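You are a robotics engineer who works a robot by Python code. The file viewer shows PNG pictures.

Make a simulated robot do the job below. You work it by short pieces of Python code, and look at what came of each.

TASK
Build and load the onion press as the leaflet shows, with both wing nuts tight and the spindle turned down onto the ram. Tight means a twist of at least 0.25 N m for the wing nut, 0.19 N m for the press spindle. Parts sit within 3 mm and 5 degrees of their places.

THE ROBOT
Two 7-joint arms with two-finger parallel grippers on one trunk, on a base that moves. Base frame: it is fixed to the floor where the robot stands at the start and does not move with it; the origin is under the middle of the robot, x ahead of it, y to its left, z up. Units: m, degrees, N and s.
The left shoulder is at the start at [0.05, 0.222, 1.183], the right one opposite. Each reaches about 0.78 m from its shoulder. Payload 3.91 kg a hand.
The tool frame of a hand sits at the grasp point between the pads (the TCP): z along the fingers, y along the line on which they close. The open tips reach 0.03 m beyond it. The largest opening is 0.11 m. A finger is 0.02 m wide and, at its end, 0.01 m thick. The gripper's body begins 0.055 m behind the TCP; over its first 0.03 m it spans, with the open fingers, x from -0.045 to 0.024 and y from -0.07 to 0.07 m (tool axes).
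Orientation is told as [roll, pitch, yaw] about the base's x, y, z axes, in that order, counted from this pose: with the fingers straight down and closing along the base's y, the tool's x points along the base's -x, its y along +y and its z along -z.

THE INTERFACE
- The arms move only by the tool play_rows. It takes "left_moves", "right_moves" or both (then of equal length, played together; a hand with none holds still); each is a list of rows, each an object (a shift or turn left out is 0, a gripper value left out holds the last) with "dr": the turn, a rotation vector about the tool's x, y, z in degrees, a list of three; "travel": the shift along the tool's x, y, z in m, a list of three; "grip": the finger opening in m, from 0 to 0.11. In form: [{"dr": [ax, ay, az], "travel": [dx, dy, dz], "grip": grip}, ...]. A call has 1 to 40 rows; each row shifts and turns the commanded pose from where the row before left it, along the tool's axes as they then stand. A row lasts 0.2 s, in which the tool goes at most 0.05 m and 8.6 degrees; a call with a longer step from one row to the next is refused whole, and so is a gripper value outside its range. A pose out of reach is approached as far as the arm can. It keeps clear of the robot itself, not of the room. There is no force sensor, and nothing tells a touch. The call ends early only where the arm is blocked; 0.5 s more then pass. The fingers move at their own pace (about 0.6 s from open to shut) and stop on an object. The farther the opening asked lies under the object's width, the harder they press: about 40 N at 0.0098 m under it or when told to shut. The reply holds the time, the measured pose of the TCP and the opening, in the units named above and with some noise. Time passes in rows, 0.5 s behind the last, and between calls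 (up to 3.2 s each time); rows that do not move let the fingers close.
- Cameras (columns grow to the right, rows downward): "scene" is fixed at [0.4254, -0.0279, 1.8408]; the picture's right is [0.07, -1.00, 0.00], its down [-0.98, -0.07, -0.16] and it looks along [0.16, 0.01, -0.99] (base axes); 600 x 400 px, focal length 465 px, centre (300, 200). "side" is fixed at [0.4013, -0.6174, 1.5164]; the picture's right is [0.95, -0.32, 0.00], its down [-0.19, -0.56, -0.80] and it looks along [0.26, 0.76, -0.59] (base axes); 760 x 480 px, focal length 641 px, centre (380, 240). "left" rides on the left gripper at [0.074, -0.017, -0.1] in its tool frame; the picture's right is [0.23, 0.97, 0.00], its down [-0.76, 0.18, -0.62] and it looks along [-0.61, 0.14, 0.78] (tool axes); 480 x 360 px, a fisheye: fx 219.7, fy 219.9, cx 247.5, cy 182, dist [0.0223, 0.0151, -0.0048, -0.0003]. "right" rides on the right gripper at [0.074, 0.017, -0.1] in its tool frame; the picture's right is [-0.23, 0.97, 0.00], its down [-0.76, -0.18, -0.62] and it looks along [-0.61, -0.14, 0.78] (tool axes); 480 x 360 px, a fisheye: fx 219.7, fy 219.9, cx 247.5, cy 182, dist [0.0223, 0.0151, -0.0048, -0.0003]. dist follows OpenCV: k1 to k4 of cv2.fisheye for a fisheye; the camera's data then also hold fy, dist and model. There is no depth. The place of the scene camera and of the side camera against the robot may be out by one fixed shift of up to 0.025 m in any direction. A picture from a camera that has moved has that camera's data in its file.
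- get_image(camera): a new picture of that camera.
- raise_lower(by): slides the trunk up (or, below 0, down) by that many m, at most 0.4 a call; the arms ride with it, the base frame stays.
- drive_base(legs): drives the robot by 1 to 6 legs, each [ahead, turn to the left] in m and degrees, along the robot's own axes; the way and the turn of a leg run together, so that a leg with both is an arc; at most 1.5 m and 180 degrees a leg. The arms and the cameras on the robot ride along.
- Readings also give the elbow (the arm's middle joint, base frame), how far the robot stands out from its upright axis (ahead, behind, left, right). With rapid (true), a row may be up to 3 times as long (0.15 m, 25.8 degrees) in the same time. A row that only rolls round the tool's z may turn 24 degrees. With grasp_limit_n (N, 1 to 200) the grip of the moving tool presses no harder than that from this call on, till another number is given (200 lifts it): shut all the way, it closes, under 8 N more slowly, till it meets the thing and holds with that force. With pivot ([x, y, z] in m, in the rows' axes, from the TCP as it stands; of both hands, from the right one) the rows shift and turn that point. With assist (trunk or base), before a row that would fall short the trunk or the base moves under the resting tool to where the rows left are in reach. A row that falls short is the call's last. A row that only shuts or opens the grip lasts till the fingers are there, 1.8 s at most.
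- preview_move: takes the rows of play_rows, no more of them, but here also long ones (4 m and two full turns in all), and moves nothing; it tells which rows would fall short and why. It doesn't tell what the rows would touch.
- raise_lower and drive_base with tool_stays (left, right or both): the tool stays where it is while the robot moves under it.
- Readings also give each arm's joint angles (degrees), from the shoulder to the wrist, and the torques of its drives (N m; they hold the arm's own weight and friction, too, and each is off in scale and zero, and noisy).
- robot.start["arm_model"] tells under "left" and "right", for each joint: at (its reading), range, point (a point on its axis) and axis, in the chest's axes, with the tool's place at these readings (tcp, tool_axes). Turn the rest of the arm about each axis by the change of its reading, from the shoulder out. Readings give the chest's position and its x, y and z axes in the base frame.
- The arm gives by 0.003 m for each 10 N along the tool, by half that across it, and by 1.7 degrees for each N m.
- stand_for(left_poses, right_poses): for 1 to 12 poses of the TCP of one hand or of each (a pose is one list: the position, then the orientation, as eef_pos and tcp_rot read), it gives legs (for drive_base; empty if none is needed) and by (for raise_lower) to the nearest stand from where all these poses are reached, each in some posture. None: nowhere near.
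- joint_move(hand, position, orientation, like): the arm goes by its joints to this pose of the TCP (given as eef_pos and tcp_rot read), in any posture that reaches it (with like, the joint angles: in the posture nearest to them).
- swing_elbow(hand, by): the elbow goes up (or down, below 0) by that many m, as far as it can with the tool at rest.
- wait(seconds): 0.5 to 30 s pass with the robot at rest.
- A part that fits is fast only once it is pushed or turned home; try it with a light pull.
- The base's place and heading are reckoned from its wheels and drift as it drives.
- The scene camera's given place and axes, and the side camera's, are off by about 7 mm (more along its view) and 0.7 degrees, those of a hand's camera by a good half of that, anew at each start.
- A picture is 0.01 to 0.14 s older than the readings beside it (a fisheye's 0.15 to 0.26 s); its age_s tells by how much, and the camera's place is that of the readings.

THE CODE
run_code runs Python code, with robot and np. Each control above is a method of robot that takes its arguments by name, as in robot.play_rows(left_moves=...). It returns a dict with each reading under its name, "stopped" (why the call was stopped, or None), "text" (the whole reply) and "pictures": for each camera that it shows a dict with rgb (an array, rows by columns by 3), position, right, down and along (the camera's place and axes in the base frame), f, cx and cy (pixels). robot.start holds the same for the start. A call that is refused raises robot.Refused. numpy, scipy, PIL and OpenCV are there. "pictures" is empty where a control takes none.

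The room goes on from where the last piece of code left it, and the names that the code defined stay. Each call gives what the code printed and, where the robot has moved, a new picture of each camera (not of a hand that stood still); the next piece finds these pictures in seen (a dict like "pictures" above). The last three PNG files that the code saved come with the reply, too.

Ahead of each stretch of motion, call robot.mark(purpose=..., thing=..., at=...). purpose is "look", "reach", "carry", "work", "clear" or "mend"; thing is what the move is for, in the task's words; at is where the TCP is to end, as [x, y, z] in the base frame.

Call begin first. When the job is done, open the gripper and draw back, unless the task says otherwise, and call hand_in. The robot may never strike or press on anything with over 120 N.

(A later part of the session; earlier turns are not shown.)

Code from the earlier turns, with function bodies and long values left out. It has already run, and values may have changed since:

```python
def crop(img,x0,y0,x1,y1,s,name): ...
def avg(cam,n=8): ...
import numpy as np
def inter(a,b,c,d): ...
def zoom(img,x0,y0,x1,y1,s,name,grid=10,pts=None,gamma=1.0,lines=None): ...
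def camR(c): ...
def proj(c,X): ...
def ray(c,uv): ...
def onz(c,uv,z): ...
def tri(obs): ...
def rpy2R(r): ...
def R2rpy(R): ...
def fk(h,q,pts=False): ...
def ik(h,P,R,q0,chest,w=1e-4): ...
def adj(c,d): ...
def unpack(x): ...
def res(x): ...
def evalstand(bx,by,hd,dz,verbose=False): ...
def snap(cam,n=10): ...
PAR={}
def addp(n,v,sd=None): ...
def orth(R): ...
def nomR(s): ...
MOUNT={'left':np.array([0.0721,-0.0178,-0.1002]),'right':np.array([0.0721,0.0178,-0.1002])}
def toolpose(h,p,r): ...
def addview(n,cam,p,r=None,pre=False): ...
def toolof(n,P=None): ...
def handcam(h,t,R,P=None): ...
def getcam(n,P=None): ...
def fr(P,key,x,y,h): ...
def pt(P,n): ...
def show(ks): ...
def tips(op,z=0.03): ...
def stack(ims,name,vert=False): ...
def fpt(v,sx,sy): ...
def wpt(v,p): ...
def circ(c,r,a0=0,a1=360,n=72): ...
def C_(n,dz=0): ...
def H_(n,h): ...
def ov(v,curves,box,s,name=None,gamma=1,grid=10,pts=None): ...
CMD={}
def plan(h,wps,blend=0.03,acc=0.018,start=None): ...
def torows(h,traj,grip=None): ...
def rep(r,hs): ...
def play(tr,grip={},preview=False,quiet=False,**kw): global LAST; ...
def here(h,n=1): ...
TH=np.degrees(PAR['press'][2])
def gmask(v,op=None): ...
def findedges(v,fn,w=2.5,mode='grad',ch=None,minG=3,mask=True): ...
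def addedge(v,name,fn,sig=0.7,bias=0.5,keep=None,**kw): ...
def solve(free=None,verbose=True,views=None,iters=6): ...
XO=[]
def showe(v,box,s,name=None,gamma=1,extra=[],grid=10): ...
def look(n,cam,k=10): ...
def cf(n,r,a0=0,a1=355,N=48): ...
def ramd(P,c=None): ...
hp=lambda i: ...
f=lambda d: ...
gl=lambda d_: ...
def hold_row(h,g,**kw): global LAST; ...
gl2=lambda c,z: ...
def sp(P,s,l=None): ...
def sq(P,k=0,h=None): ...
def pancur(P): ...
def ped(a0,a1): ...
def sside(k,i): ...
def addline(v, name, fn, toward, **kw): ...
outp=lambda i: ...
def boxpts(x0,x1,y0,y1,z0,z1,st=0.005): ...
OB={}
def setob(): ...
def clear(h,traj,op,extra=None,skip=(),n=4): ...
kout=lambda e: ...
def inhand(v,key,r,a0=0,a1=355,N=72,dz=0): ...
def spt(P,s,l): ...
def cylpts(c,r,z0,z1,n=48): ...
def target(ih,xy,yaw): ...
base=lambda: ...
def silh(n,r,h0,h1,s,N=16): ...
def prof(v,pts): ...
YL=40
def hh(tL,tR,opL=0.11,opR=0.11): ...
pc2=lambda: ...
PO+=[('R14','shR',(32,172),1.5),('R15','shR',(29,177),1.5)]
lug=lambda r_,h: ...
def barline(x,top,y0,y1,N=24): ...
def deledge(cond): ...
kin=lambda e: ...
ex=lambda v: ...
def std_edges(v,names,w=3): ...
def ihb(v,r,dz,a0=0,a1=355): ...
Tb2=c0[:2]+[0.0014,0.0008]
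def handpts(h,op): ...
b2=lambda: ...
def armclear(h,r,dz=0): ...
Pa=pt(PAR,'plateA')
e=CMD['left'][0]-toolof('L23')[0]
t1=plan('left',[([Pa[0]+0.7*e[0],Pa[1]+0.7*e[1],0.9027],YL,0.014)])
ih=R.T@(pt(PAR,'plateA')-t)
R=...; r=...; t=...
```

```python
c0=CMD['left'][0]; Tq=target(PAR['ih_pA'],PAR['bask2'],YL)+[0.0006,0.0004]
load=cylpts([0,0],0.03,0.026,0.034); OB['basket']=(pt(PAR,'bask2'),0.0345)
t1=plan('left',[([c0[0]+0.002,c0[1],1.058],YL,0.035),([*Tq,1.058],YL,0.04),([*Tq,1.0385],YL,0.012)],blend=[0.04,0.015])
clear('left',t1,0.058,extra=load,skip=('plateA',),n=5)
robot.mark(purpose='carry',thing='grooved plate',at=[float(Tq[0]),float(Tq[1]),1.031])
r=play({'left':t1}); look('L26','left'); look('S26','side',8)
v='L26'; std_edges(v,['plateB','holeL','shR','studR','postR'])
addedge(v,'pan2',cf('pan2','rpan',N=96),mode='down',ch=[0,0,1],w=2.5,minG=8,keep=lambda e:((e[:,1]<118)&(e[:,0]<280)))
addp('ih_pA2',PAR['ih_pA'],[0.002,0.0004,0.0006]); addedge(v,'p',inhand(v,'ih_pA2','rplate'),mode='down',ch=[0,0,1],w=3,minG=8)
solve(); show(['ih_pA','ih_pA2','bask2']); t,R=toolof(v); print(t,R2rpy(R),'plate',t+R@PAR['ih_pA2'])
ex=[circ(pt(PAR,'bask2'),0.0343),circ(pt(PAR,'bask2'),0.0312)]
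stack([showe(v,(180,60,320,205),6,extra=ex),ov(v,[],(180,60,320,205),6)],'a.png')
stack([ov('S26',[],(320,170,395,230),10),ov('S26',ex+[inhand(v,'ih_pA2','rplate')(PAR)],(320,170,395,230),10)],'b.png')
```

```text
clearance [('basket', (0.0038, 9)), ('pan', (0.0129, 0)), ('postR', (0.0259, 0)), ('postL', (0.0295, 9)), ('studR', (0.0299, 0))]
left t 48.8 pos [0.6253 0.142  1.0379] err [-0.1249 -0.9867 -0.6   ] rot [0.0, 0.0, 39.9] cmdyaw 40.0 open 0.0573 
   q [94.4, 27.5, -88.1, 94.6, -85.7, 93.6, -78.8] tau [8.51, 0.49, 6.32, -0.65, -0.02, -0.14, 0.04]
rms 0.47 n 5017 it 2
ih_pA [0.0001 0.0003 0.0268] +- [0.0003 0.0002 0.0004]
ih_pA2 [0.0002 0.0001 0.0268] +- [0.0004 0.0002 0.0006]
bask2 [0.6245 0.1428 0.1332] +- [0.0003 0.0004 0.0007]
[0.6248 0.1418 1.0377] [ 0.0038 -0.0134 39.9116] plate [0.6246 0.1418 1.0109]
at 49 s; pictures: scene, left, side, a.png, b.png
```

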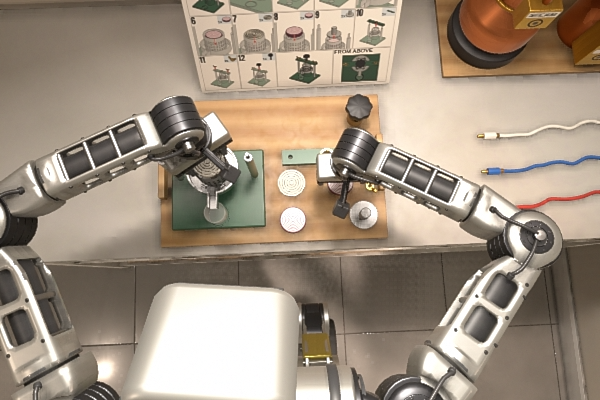

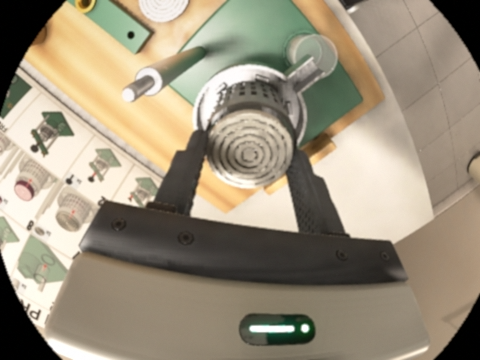

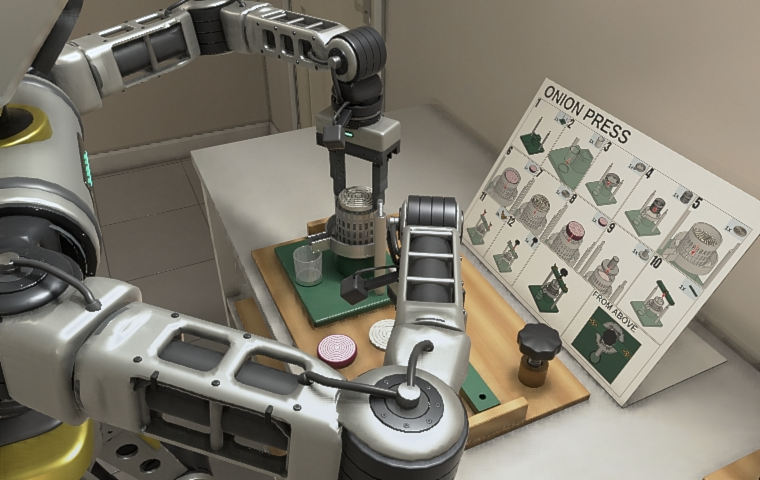

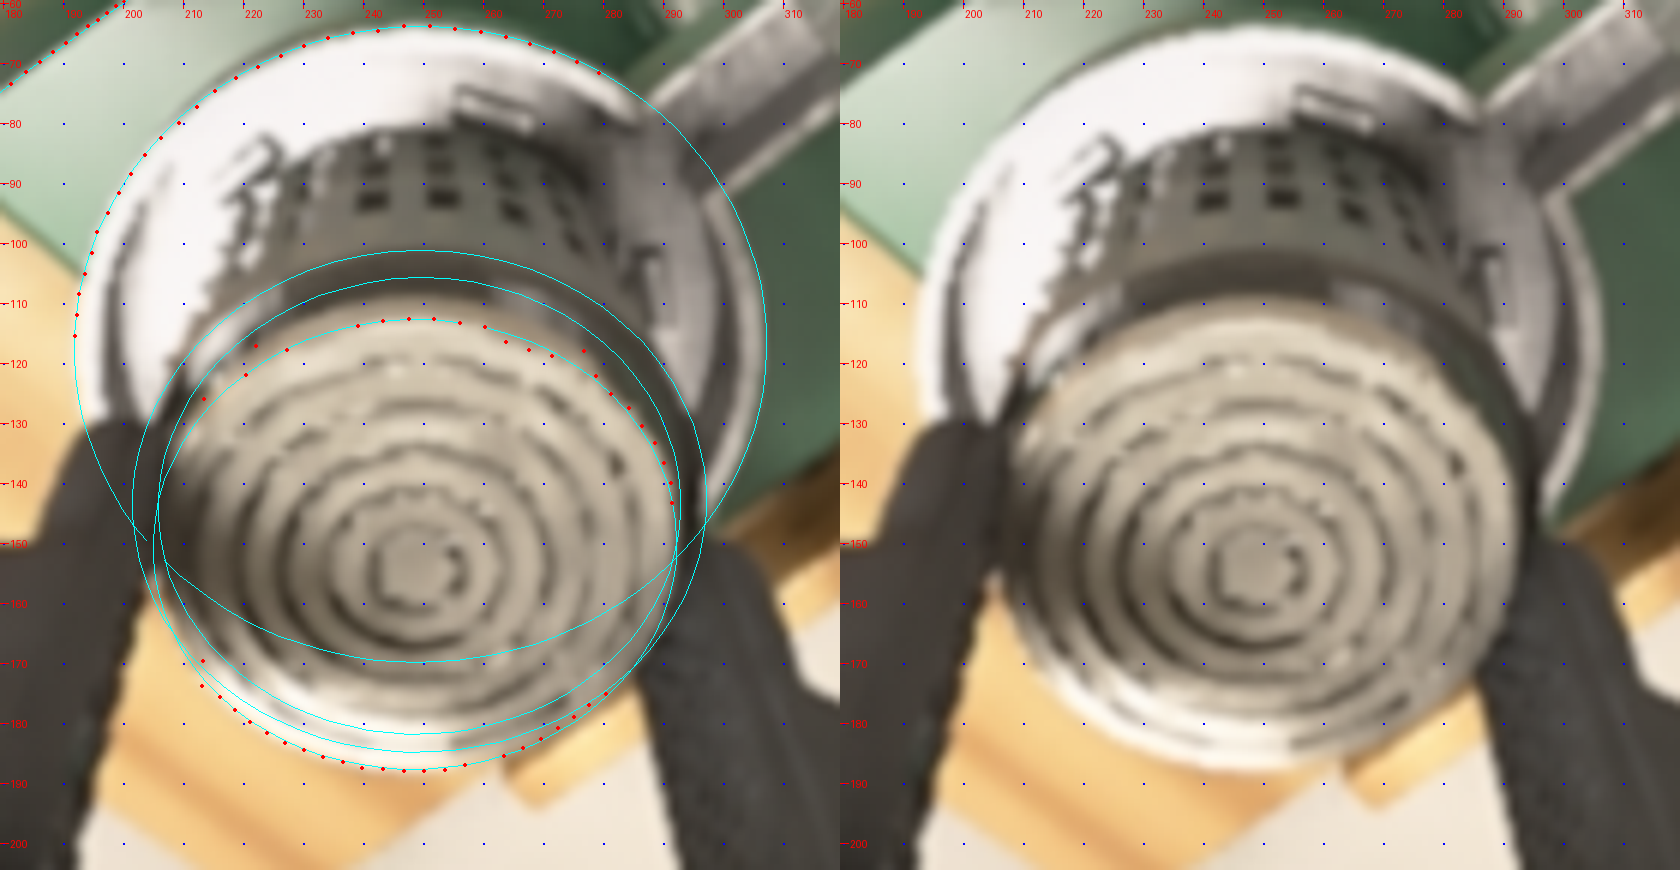

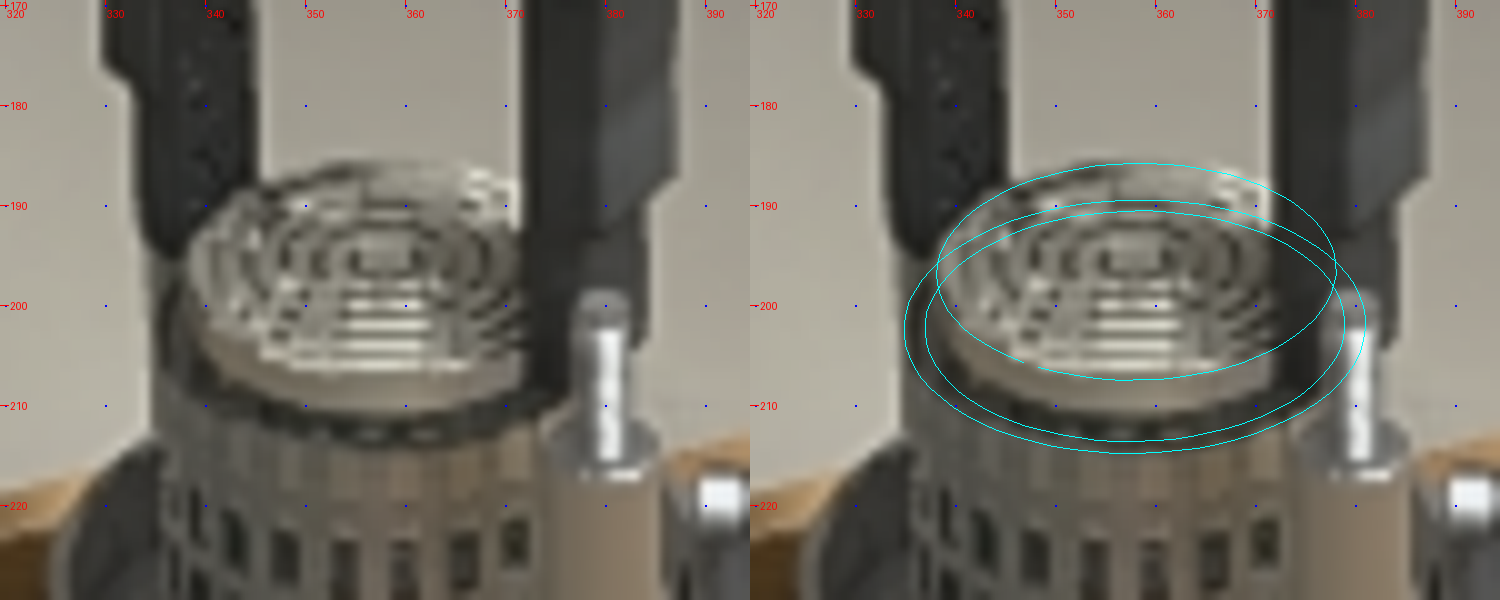

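```python
c0=CMD['left'][0]; Tq2=c0[:2]+[-0.0006,0.0006]
r=play({'left':plan('left',[([*Tq2,1.0318],YL,0.003)])}); look('L27','left'); look('S27','side',8)
v='L27'; std_edges(v,['plateB','holeL','shR','studR','postR'])
addedge(v,'pan2',cf('pan2','rpan',N=96),mode='down',ch=[0,0,1],w=2.5,minG=8,keep=lambda e:((e[:,1]<118)&(e[:,0]<280)))
solve(); t,R=toolof(v); print(t,R2rpy(R),'plate',t+R@PAR['ih_pA2'],'basket',pt(PAR,'bask2'))
stack([ov(v,[],(180,60,320,205),5),ov('S27',[],(320,170,395,230),10)],'a.png')
```

```text
left t 49.7 pos [0.6238 0.1417 1.0325] err [-1.0249 -1.8867  0.7   ] rot [0.0, 0.0, 39.9] cmdyaw 40.0 open 0.0573 
   q [93.9, 27.7, -88.3, 95.0, -86.3, 93.2, -78.7] tau [7.86, 0.01, 5.92, -1.57, -0.02, -0.33, 0.02]
rms 0.47 n 5148 it 2
[0.6239 0.1424 1.0324] [-0.0062 -0.0524 39.8803] plate [0.6238 0.1424 1.0056] basket [0.6245 0.1427 1.0007]
at 50 s; pictures: scene, left, side, a.png
```

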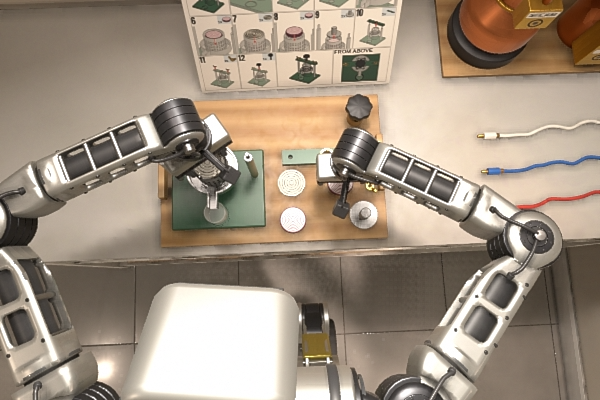

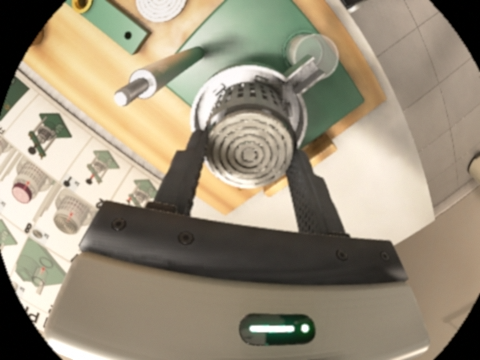

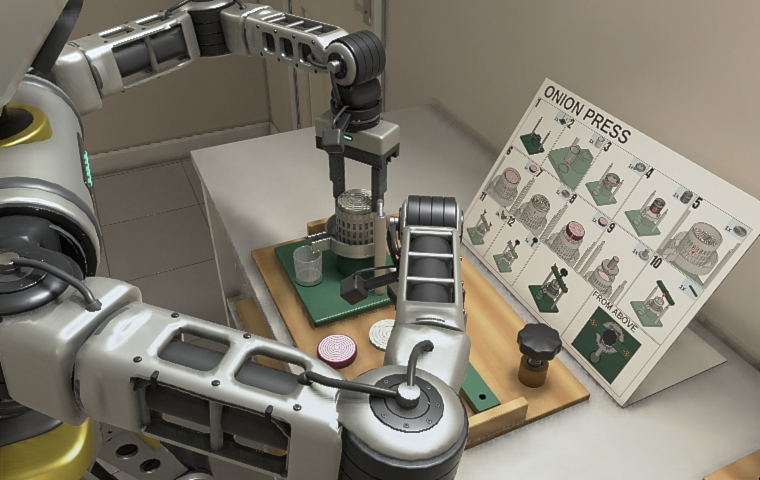

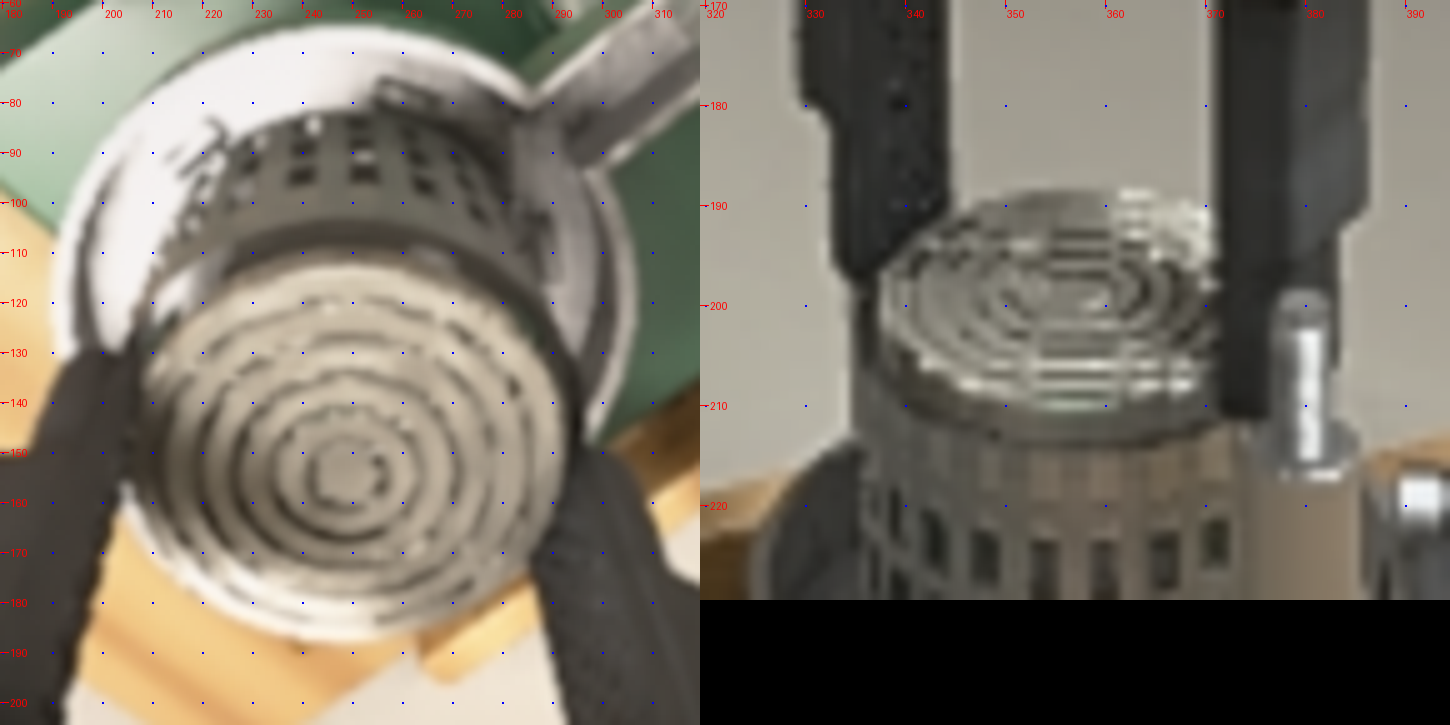

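```python
robot.mark(purpose='clear',thing='grooved plate',at=[float(Tq2[0]),float(Tq2[1]),1.032])
r=hold_row('left',0.07); look('L28','left'); look('S28','side',8)
bc=pt(PAR,'bask2')
stack([ov('L28',[],(180,60,320,205),5),ov('L28',[circ([bc[0],bc[1],0.9452],0.0295),circ(bc,0.0315)],(180,60,320,205),5)],'a.png')
ov('S28',[],(320,170,395,260),8,'b.png')
```

```text
left t 50.3 pos [0.6236 0.1424 1.0322] err [-1.2249 -1.1867  0.4   ] rot [0.0, 0.0, 39.9] cmdyaw 40.0 open 0.0705 
   q [93.8, 27.7, -88.4, 95.0, -86.3, 93.1, -78.7] tau [8.44, 0.46, 6.13, -1.06, 0.03, -0.12, 0.06]
at 50 s; pictures: scene, left, side, a.png, b.png
```

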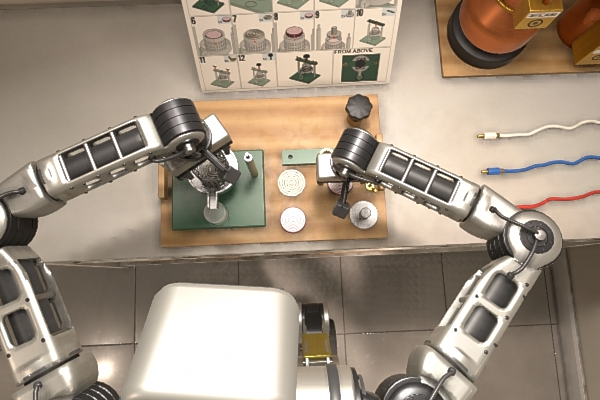

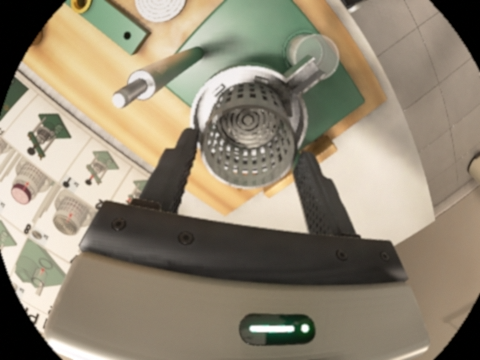

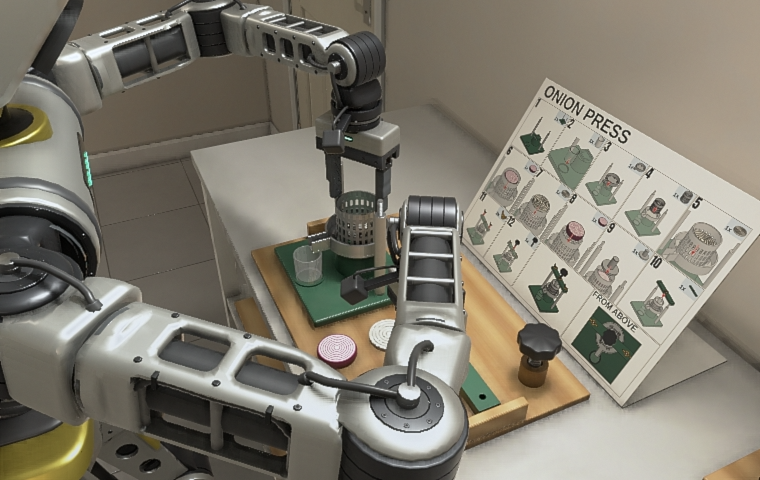

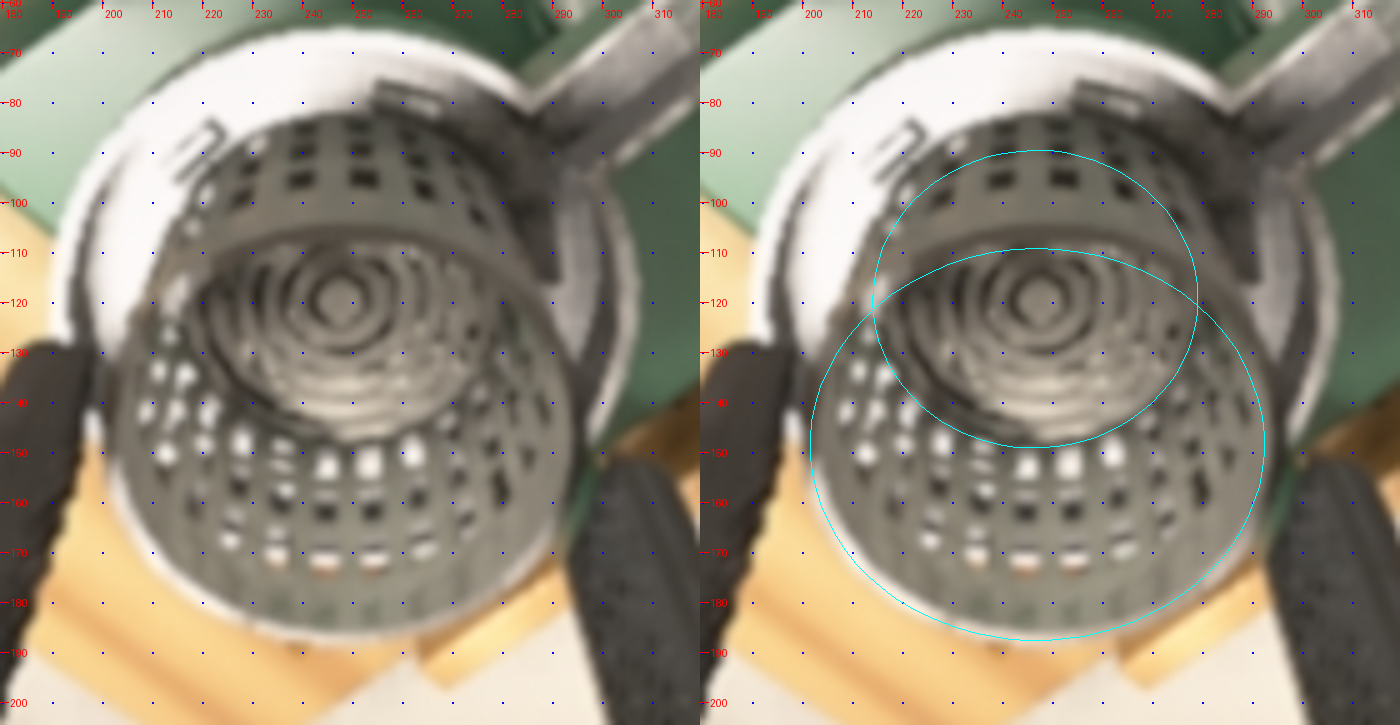

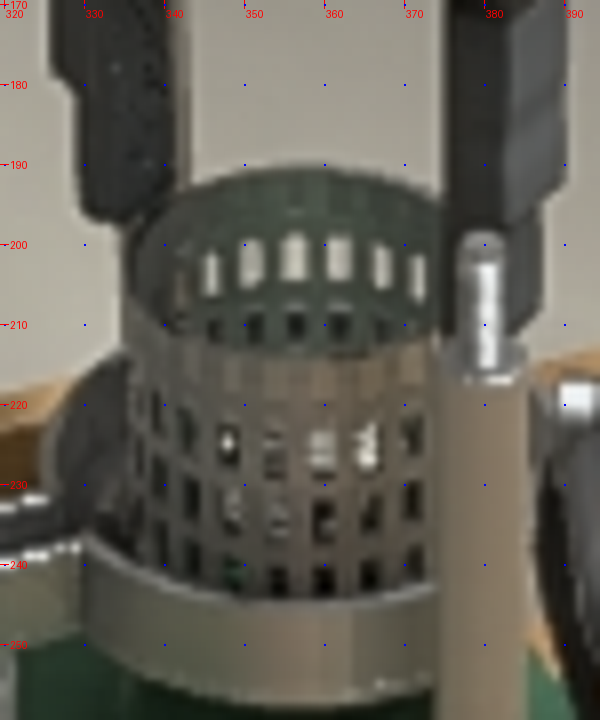

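```python
On=pt(PAR,'onionB'); e=CMD['right'][0]-toolof('R16')[0]; c0=CMD['left'][0]
tL=plan('left',[([c0[0],c0[1],1.105],YL,0.04),([0.635,0.345,1.105],3,0.047)],blend=0.03)
tR=plan('right',[([On[0]+0.6*e[0],On[1]+0.6*e[1],0.9053],TH,0.016)]); tR=np.vstack([here('right',len(tL)-len(tR)),tR])
clear('left',tL,0.07,skip=('basket',)); clear('right',tR,0.075)
robot.mark(purpose='reach',thing='onion slice',at=[float(On[0]),float(On[1]),0.905])
r=play({'left':tL,'right':tR},{'left':{4:0.036}}); look('R29','right',8); look('L29','left'); look('C29','scene',6)
std_edges('R29',['onionB','plateB','ramd','bush']); solve(); t,R=toolof('R29'); ih=R.T@(pt(PAR,'onionB')-t); print('tool',t,'onion in tool',ih)
if abs(ih[0])<0.002 and 0.021<ih[2]<0.0245:
    r=hold_row('right',0.0505); look('R30','right')
    addp('ih_oB',ih*[1,0,1],[0.002,0.0004,0.0004]); addedge('R30','p',inhand('R30','ih_oB','ronion'),mode='down',ch=[0,1,0],w=3,minG=8); solve(); show(['ih_oB'])
    stack([showe('R29',(170,85,330,205),5),showe('R30',(170,85,330,205),5)],'a.png')
ov('C29',[circ([bc[0],bc[1],0.9452],0.0295),circ(bc,0.0315)],(180,135,245,200),10,'b.png',gamma=2)
```

```text
clearance [('studL', (0.0234, 3)), ('postL', (0.0264, 0)), ('postR', (0.028, 0)), ('studR', (0.032, 0))]
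clearance [('nutR', (-0.0059, 8)), ('onionB', (0.0087, 8)), ('plateB', (0.0267, 8)), ('ramd', (0.0313, 8))]
left t 52.6 pos [0.6351 0.3436 1.1056] err [ 0.1 -1.4  0.6] rot [0.0, 0.5, 2.8] cmdyaw 3.0 open 0.0364 
   q [98.1, 50.2, -81.2, 87.0, -85.2, 105.6, -145.3] tau [8.61, -0.75, 6.03, -0.72, -0.03, 0.0, 0.12]
right t 52.6 pos [ 0.6301 -0.1163  0.906 ] err [-0.7997  1.5565  0.7   ] rot [0.1, 0.1, 6.4] cmdyaw 6.5 open 0.0748 
   q [77.9, 43.7, -91.6, 103.6, -100.8, 82.3, -119.7] tau [12.88, 0.84, 5.96, 0.99, 0.17, -0.1, -0.02]
R29 bush no edge
rms 0.47 n 5283 it 2
tool [ 0.6297 -0.1167  0.9054] onion in tool [-0.     -0.0005  0.0231]
right t 53.1 pos [ 0.6292 -0.117   0.9052] err [-1.6997  0.8565 -0.1   ] rot [0.1, 0.1, 6.4] cmdyaw 6.5 open 0.0543 
   q [77.8, 43.7, -91.7, 103.5, -100.9, 82.3, -119.7] tau [12.97, 0.15, 5.9, 0.72, 0.17, -0.07, -0.02]
rms 0.47 n 5342 it 1
ih_oB [-0.0005 -0.0002  0.0231] +- [0.0003 0.0002 0.0004]
at 53 s; pictures: scene, right, left, side, a.png, b.png
```

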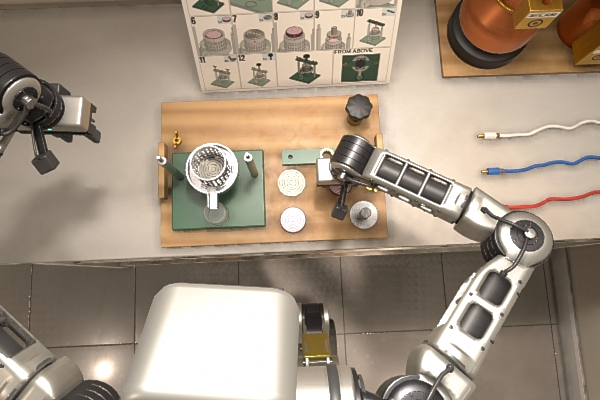

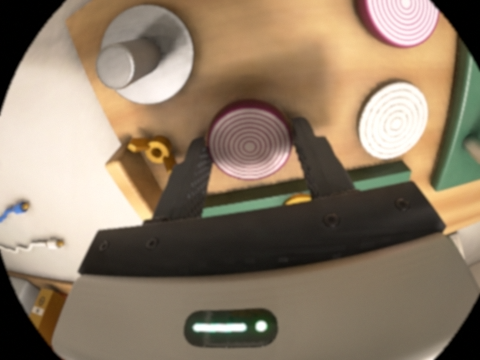

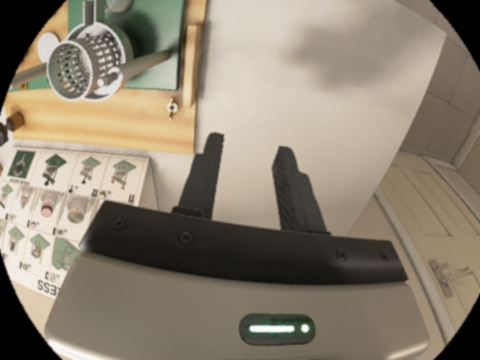

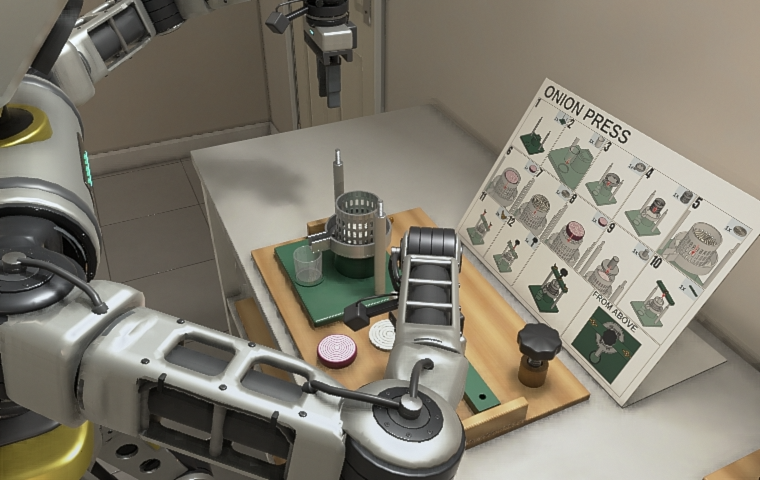

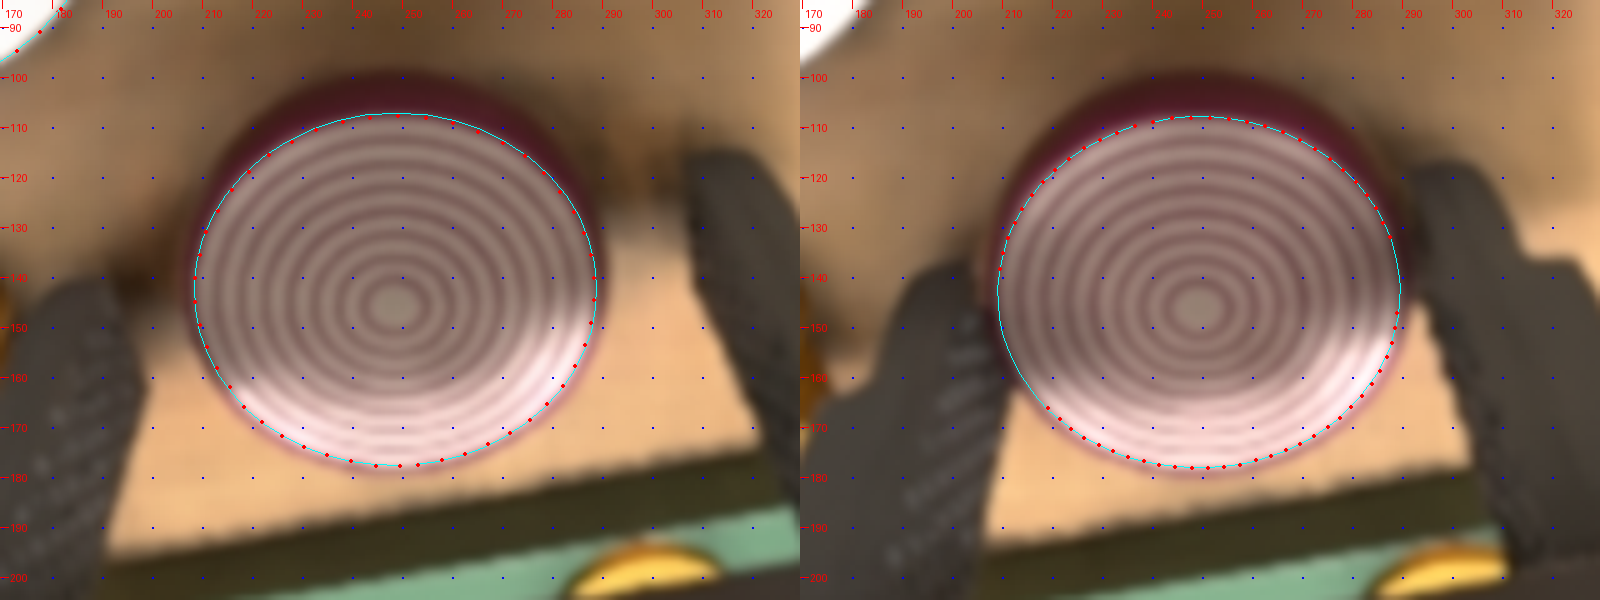

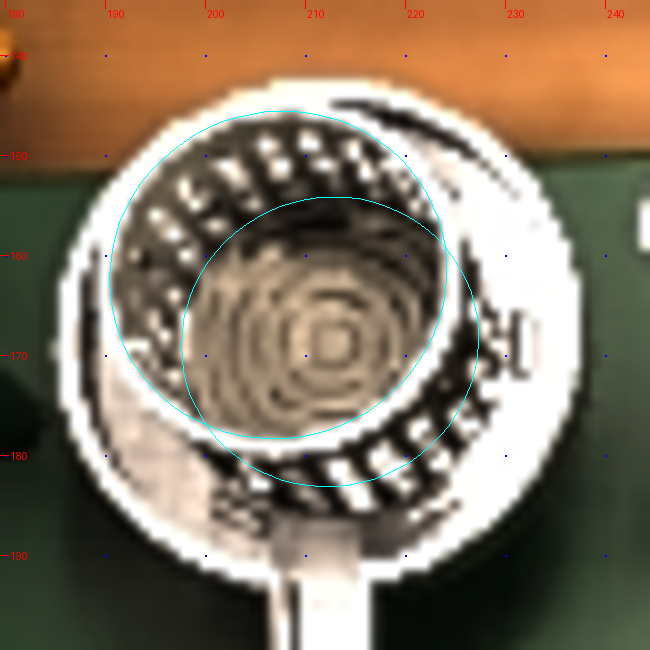

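```python
def clear(h,traj,op,extra=None,skip=(),n=4,need=None):
    q=handpts(h,op); 
    if extra is not None: q=np.vstack([q,extra])
    T=np.vstack([here(h),traj]); T=np.vstack([np.linspace(T[i],T[i+1],4)[1:] for i in range(len(T)-1)]); best={}
    for i,s in enumerate(T):
        W=s[:3]+q@rpy2R(s[3:]).T
        for k,(c,r_) in OB.items():
            if any(k.startswith(x) for x in skip): continue
            dr=np.hypot(W[:,0]-c[0],W[:,1]-c[1])-r_; dz=W[:,2]-c[2]
            d=np.where((dr>0)&(dz>0),np.hypot(dr,dz),np.maximum(dr,dz)).min()
            if d<best.get(k,(9,))[0]: best[k]=(round(float(d),4),i//3)
    s=sorted(best.items(),key=lambda x:x[1][0]); print('clearance',s[:n])
    if need is not None: assert s[0][1][0]>=need,'too close'
for k in('plateA','onionB'): OB.pop(k,None)
BC=np.array([0.6242,0.1427])
def carry_to_basket(h,ih,yaw,thing,rad,zb,hover):
    c0=CMD[h][0]; T=target(ih,BC,yaw)
    t1=plan(h,[([c0[0],c0[1],1.0],yaw,0.04),([c0[0]*0.7+T[0]*0.3,min(c0[1]+0.05,0.0),1.108],yaw,0.047),([*T,1.108],yaw,0.047),([*T,hover],yaw,0.02)],blend=[0.04,0.05,0.04])
    clear(h,t1,2*rad,extra=cylpts([0,0],rad,0.02,zb),skip=('nutR',),n=5,need=0.002)
    robot.mark(purpose='carry',thing=thing,at=[float(T[0]),float(T[1]),1.032])
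    return play({h:t1})
r=carry_to_basket('right',PAR['ih_oB'],TH,'onion slice',0.028,0.0355,1.041)
look('R31','right'); look('L31','left'); look('C31','scene',6)
v='R31'; ex=[circ(pt(PAR,'bask2'),0.0343),circ(pt(PAR,'bask2'),0.0312),circ(pt(PAR,'pan2'),0.0511),inhand(v,'ih_oB','ronion')(PAR),circ(pt(PAR,'shR'),0.0076),circ(pt(PAR,'shL'),0.0076),circ(C_('plateB'),0.0295),circ(C_('onionA'),0.026)]
ov(v,ex,(40,0,440,230),4,'a.png'); ov('L31',ex,(20,20,150,120),8,'b.png'); print(toolof(v)[0])
```

```text
clearance [('basket', (0.0048, 13)), ('bar5', (0.0137, 0)), ('bar4', (0.0143, 0)), ('bar6', (0.0156, 0)), ('bar3', (0.0172, 0))]
right t 56.3 pos [0.6238 0.1423 1.0399] err [ 0.1356 -0.5108 -1.1   ] rot [0.1, 0.1, 6.3] cmdyaw 6.5 open 0.0543 
   q [94.4, -3.8, -87.3, 68.3, -86.6, 93.7, -108.1] tau [14.52, 0.53, 5.4, -0.27, 0.14, -0.09, 0.04]
[0.6238 0.1424 1.0406]
at 56 s; pictures: scene, right, side, a.png, b.png
```

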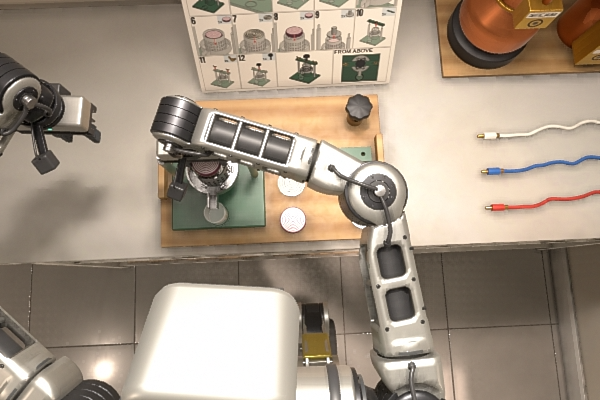

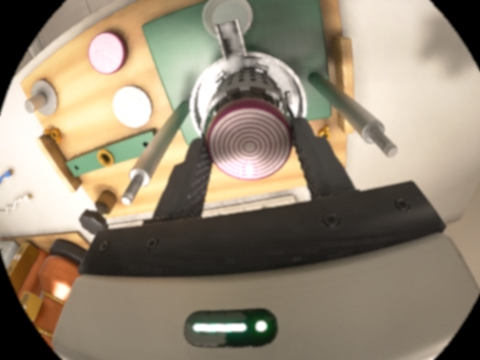

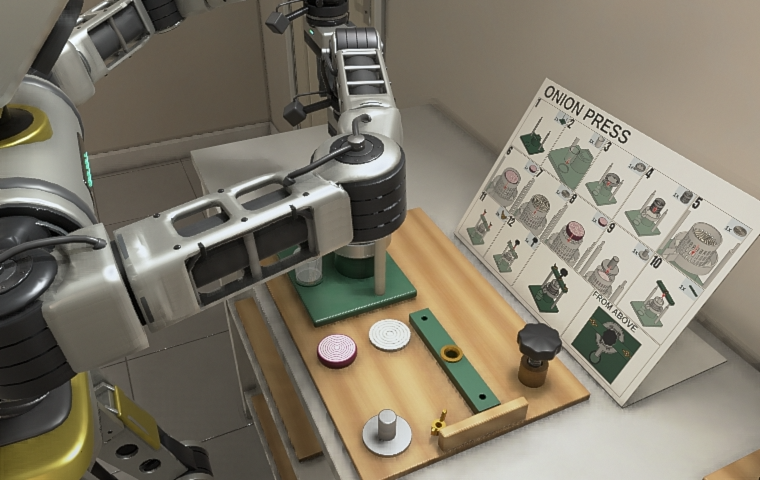

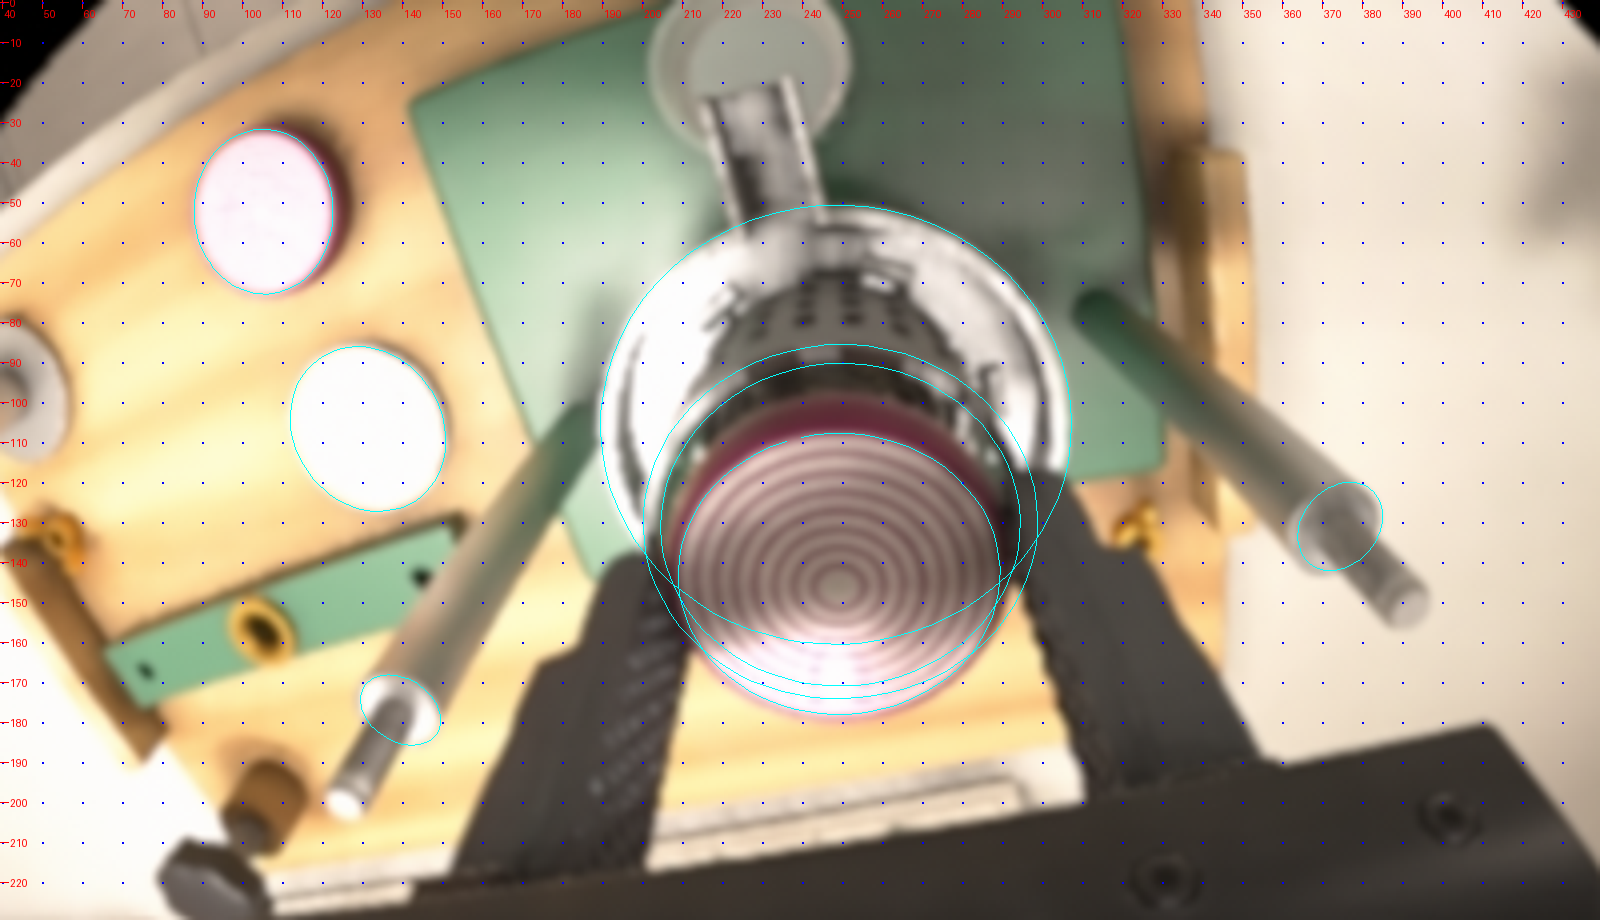

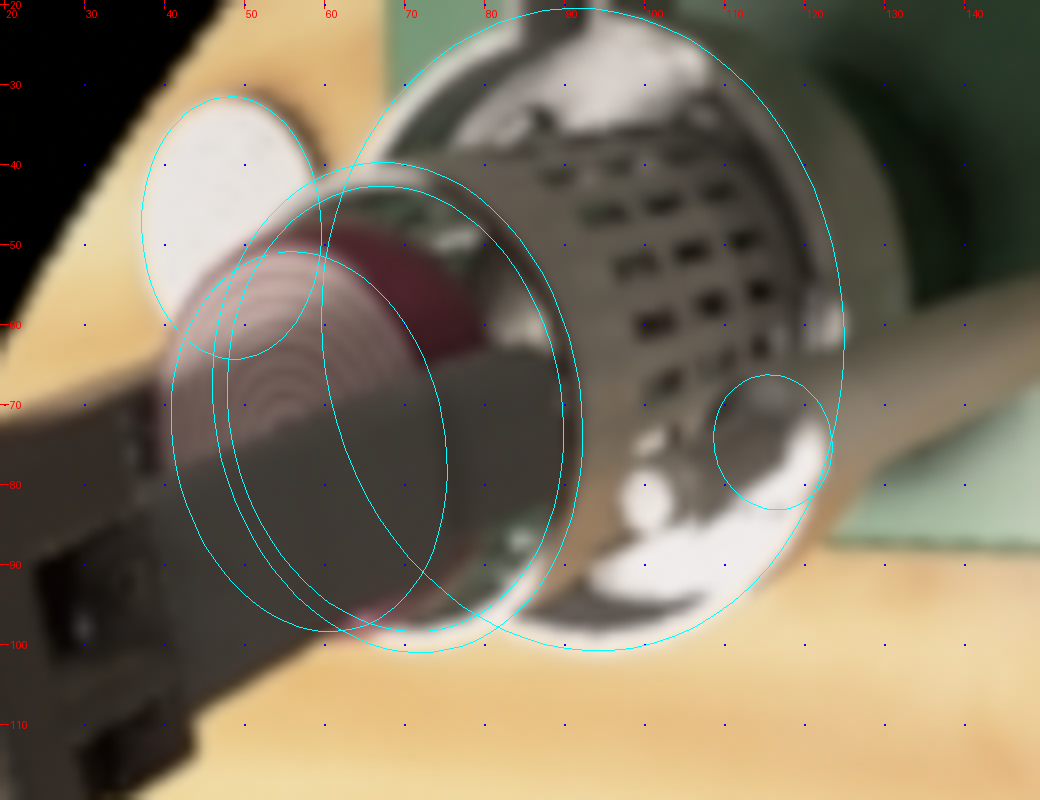

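```python
v='R31'; std_edges(v,['plateB','onionA','shR','studR','postR','postL','bush','holeR'])
addedge(v,'pan2',cf('pan2','rpan',N=96),mode='down',ch=[0,0,1],w=2.5,minG=8,keep=lambda e:((e[:,1]<114)&(e[:,0]>250)))
PO.append((v,'studL',(391.3,151.2),0.5))
solve(); t,R=toolof(v); oc=t+R@PAR['ih_oB']; print(t,oc); show(['press','half','hsh','hstud','cam_right'])
c0=CMD['right'][0]; T2=c0[:2]+0.7*(BC-oc[:2])
r=play({'right':plan('right',[([*T2,1.0322],TH,0.004)])}); look('R32','right',4); print(toolof('R32')[0])
robot.mark(purpose='clear',thing='onion slice',at=[float(T2[0]),float(T2[1]),1.032])
r=hold_row('right',0.07); look('R33','right')
stack([ov('R32',[],(180,45,320,195),5),ov('R33',[circ([*BC,0.9452+0.0123],0.026),circ(bc,0.0315)],(180,45,320,195),5)],'a.png')
```

```text
rms 0.47 n 5624 it 2
[0.6236 0.143  1.0412] [0.6241 0.143  1.0181]
press [0.624  0.1428 0.1158] +- [0.0002 0.0002 0.0013]
half [0.078] +- [0.0001]
hsh [0.1588] +- [0.0006]
hstud [0.1827] +- [0.0006]
cam_right [-0.003   0.0032  0.0069 -0.0078  0.0073 -0.004 ] +- [0.0002 0.0003 0.0004 0.0008 0.0008 0.0007]
right t 57.3 pos [0.6247 0.1428 1.033 ] err [0.967  0.1764 0.8   ] rot [0.1, 0.1, 6.4] cmdyaw 6.5 open 0.0543 
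   q [93.7, -3.7, -87.8, 68.5, -87.1, 93.1, -108.1] tau [13.31, 0.16, 5.18, -0.15, 0.07, -0.15, 0.03]
[0.6243 0.1426 1.0334]
right t 57.9 pos [0.6241 0.1417 1.0323] err [ 0.367  -0.9236  0.1   ] rot [0.0, 0.1, 6.3] cmdyaw 6.5 open 0.0696 
   q [93.7, -3.7, -87.9, 68.5, -87.2, 93.0, -108.0] tau [14.61, 0.47, 5.55, 0.39, 0.26, 0.0, 0.0]
at 58 s; pictures: scene, right, side, a.png
```

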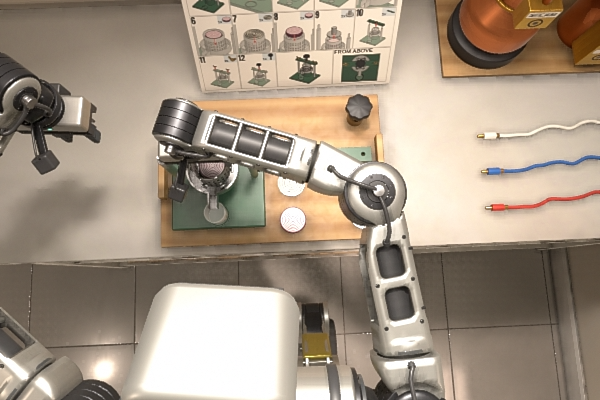

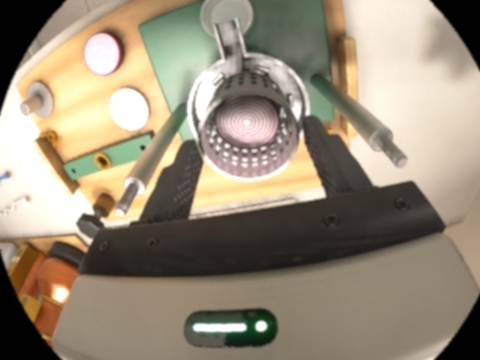

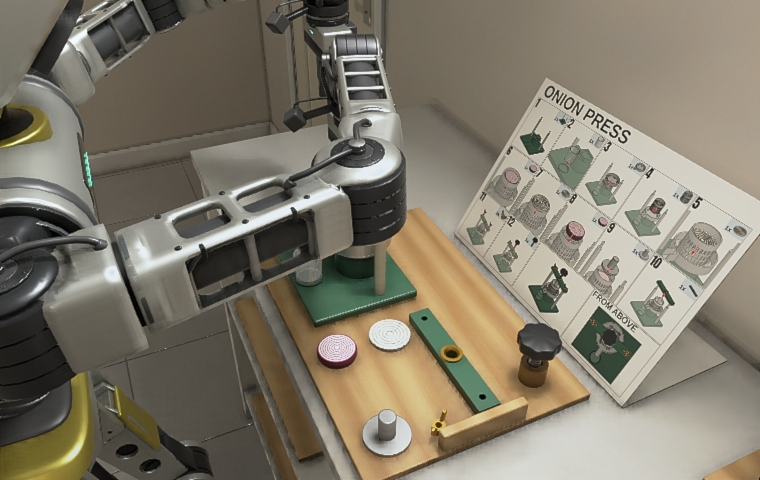

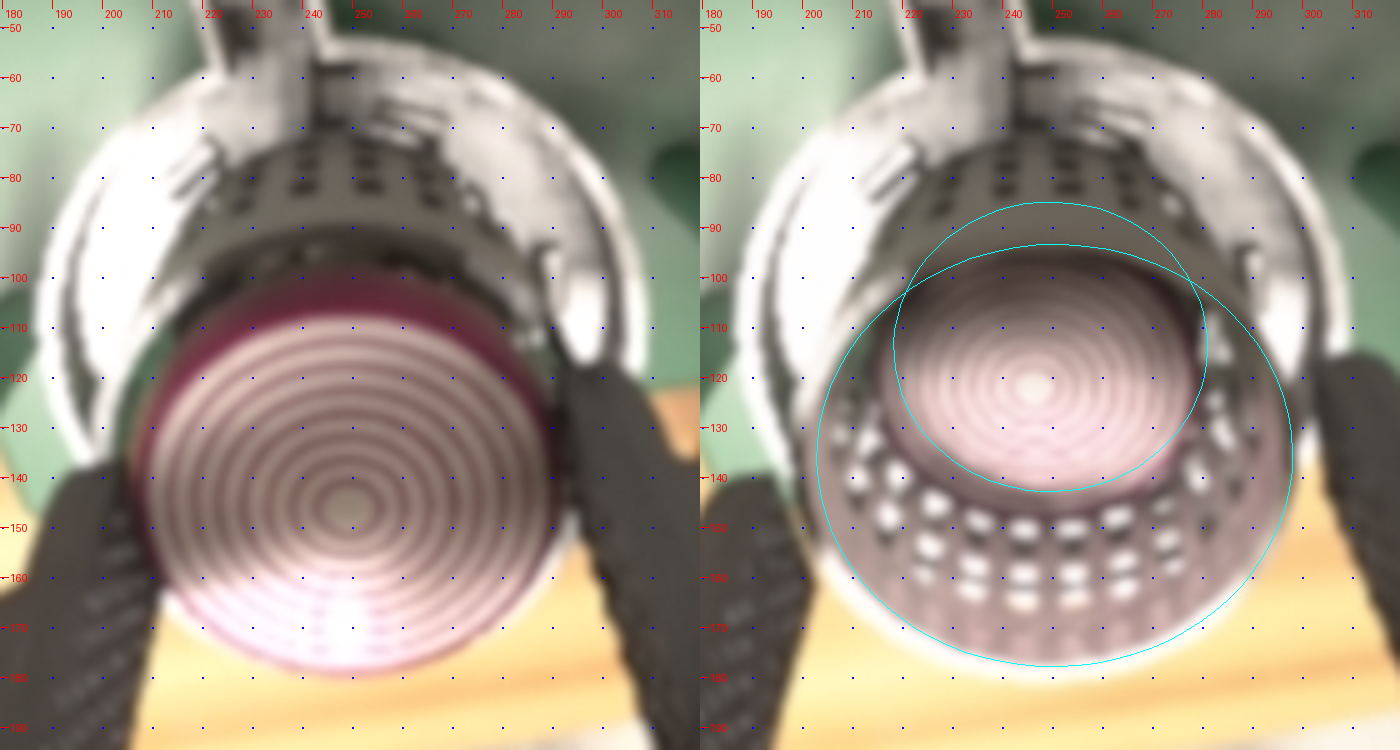

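```python
look('R34','right',12); look('C34','scene',8); look('L34','left',8)
stack([ov('R34',[],(195,80,305,190),7),ov('C34',[],(185,138,240,195),13,gamma=1.3)],'a.png')
ov('L34',[],(30,25,130,110),9,'b.png',gamma=0.7)
```

```text
at 58 s; pictures: a.png, b.png
```

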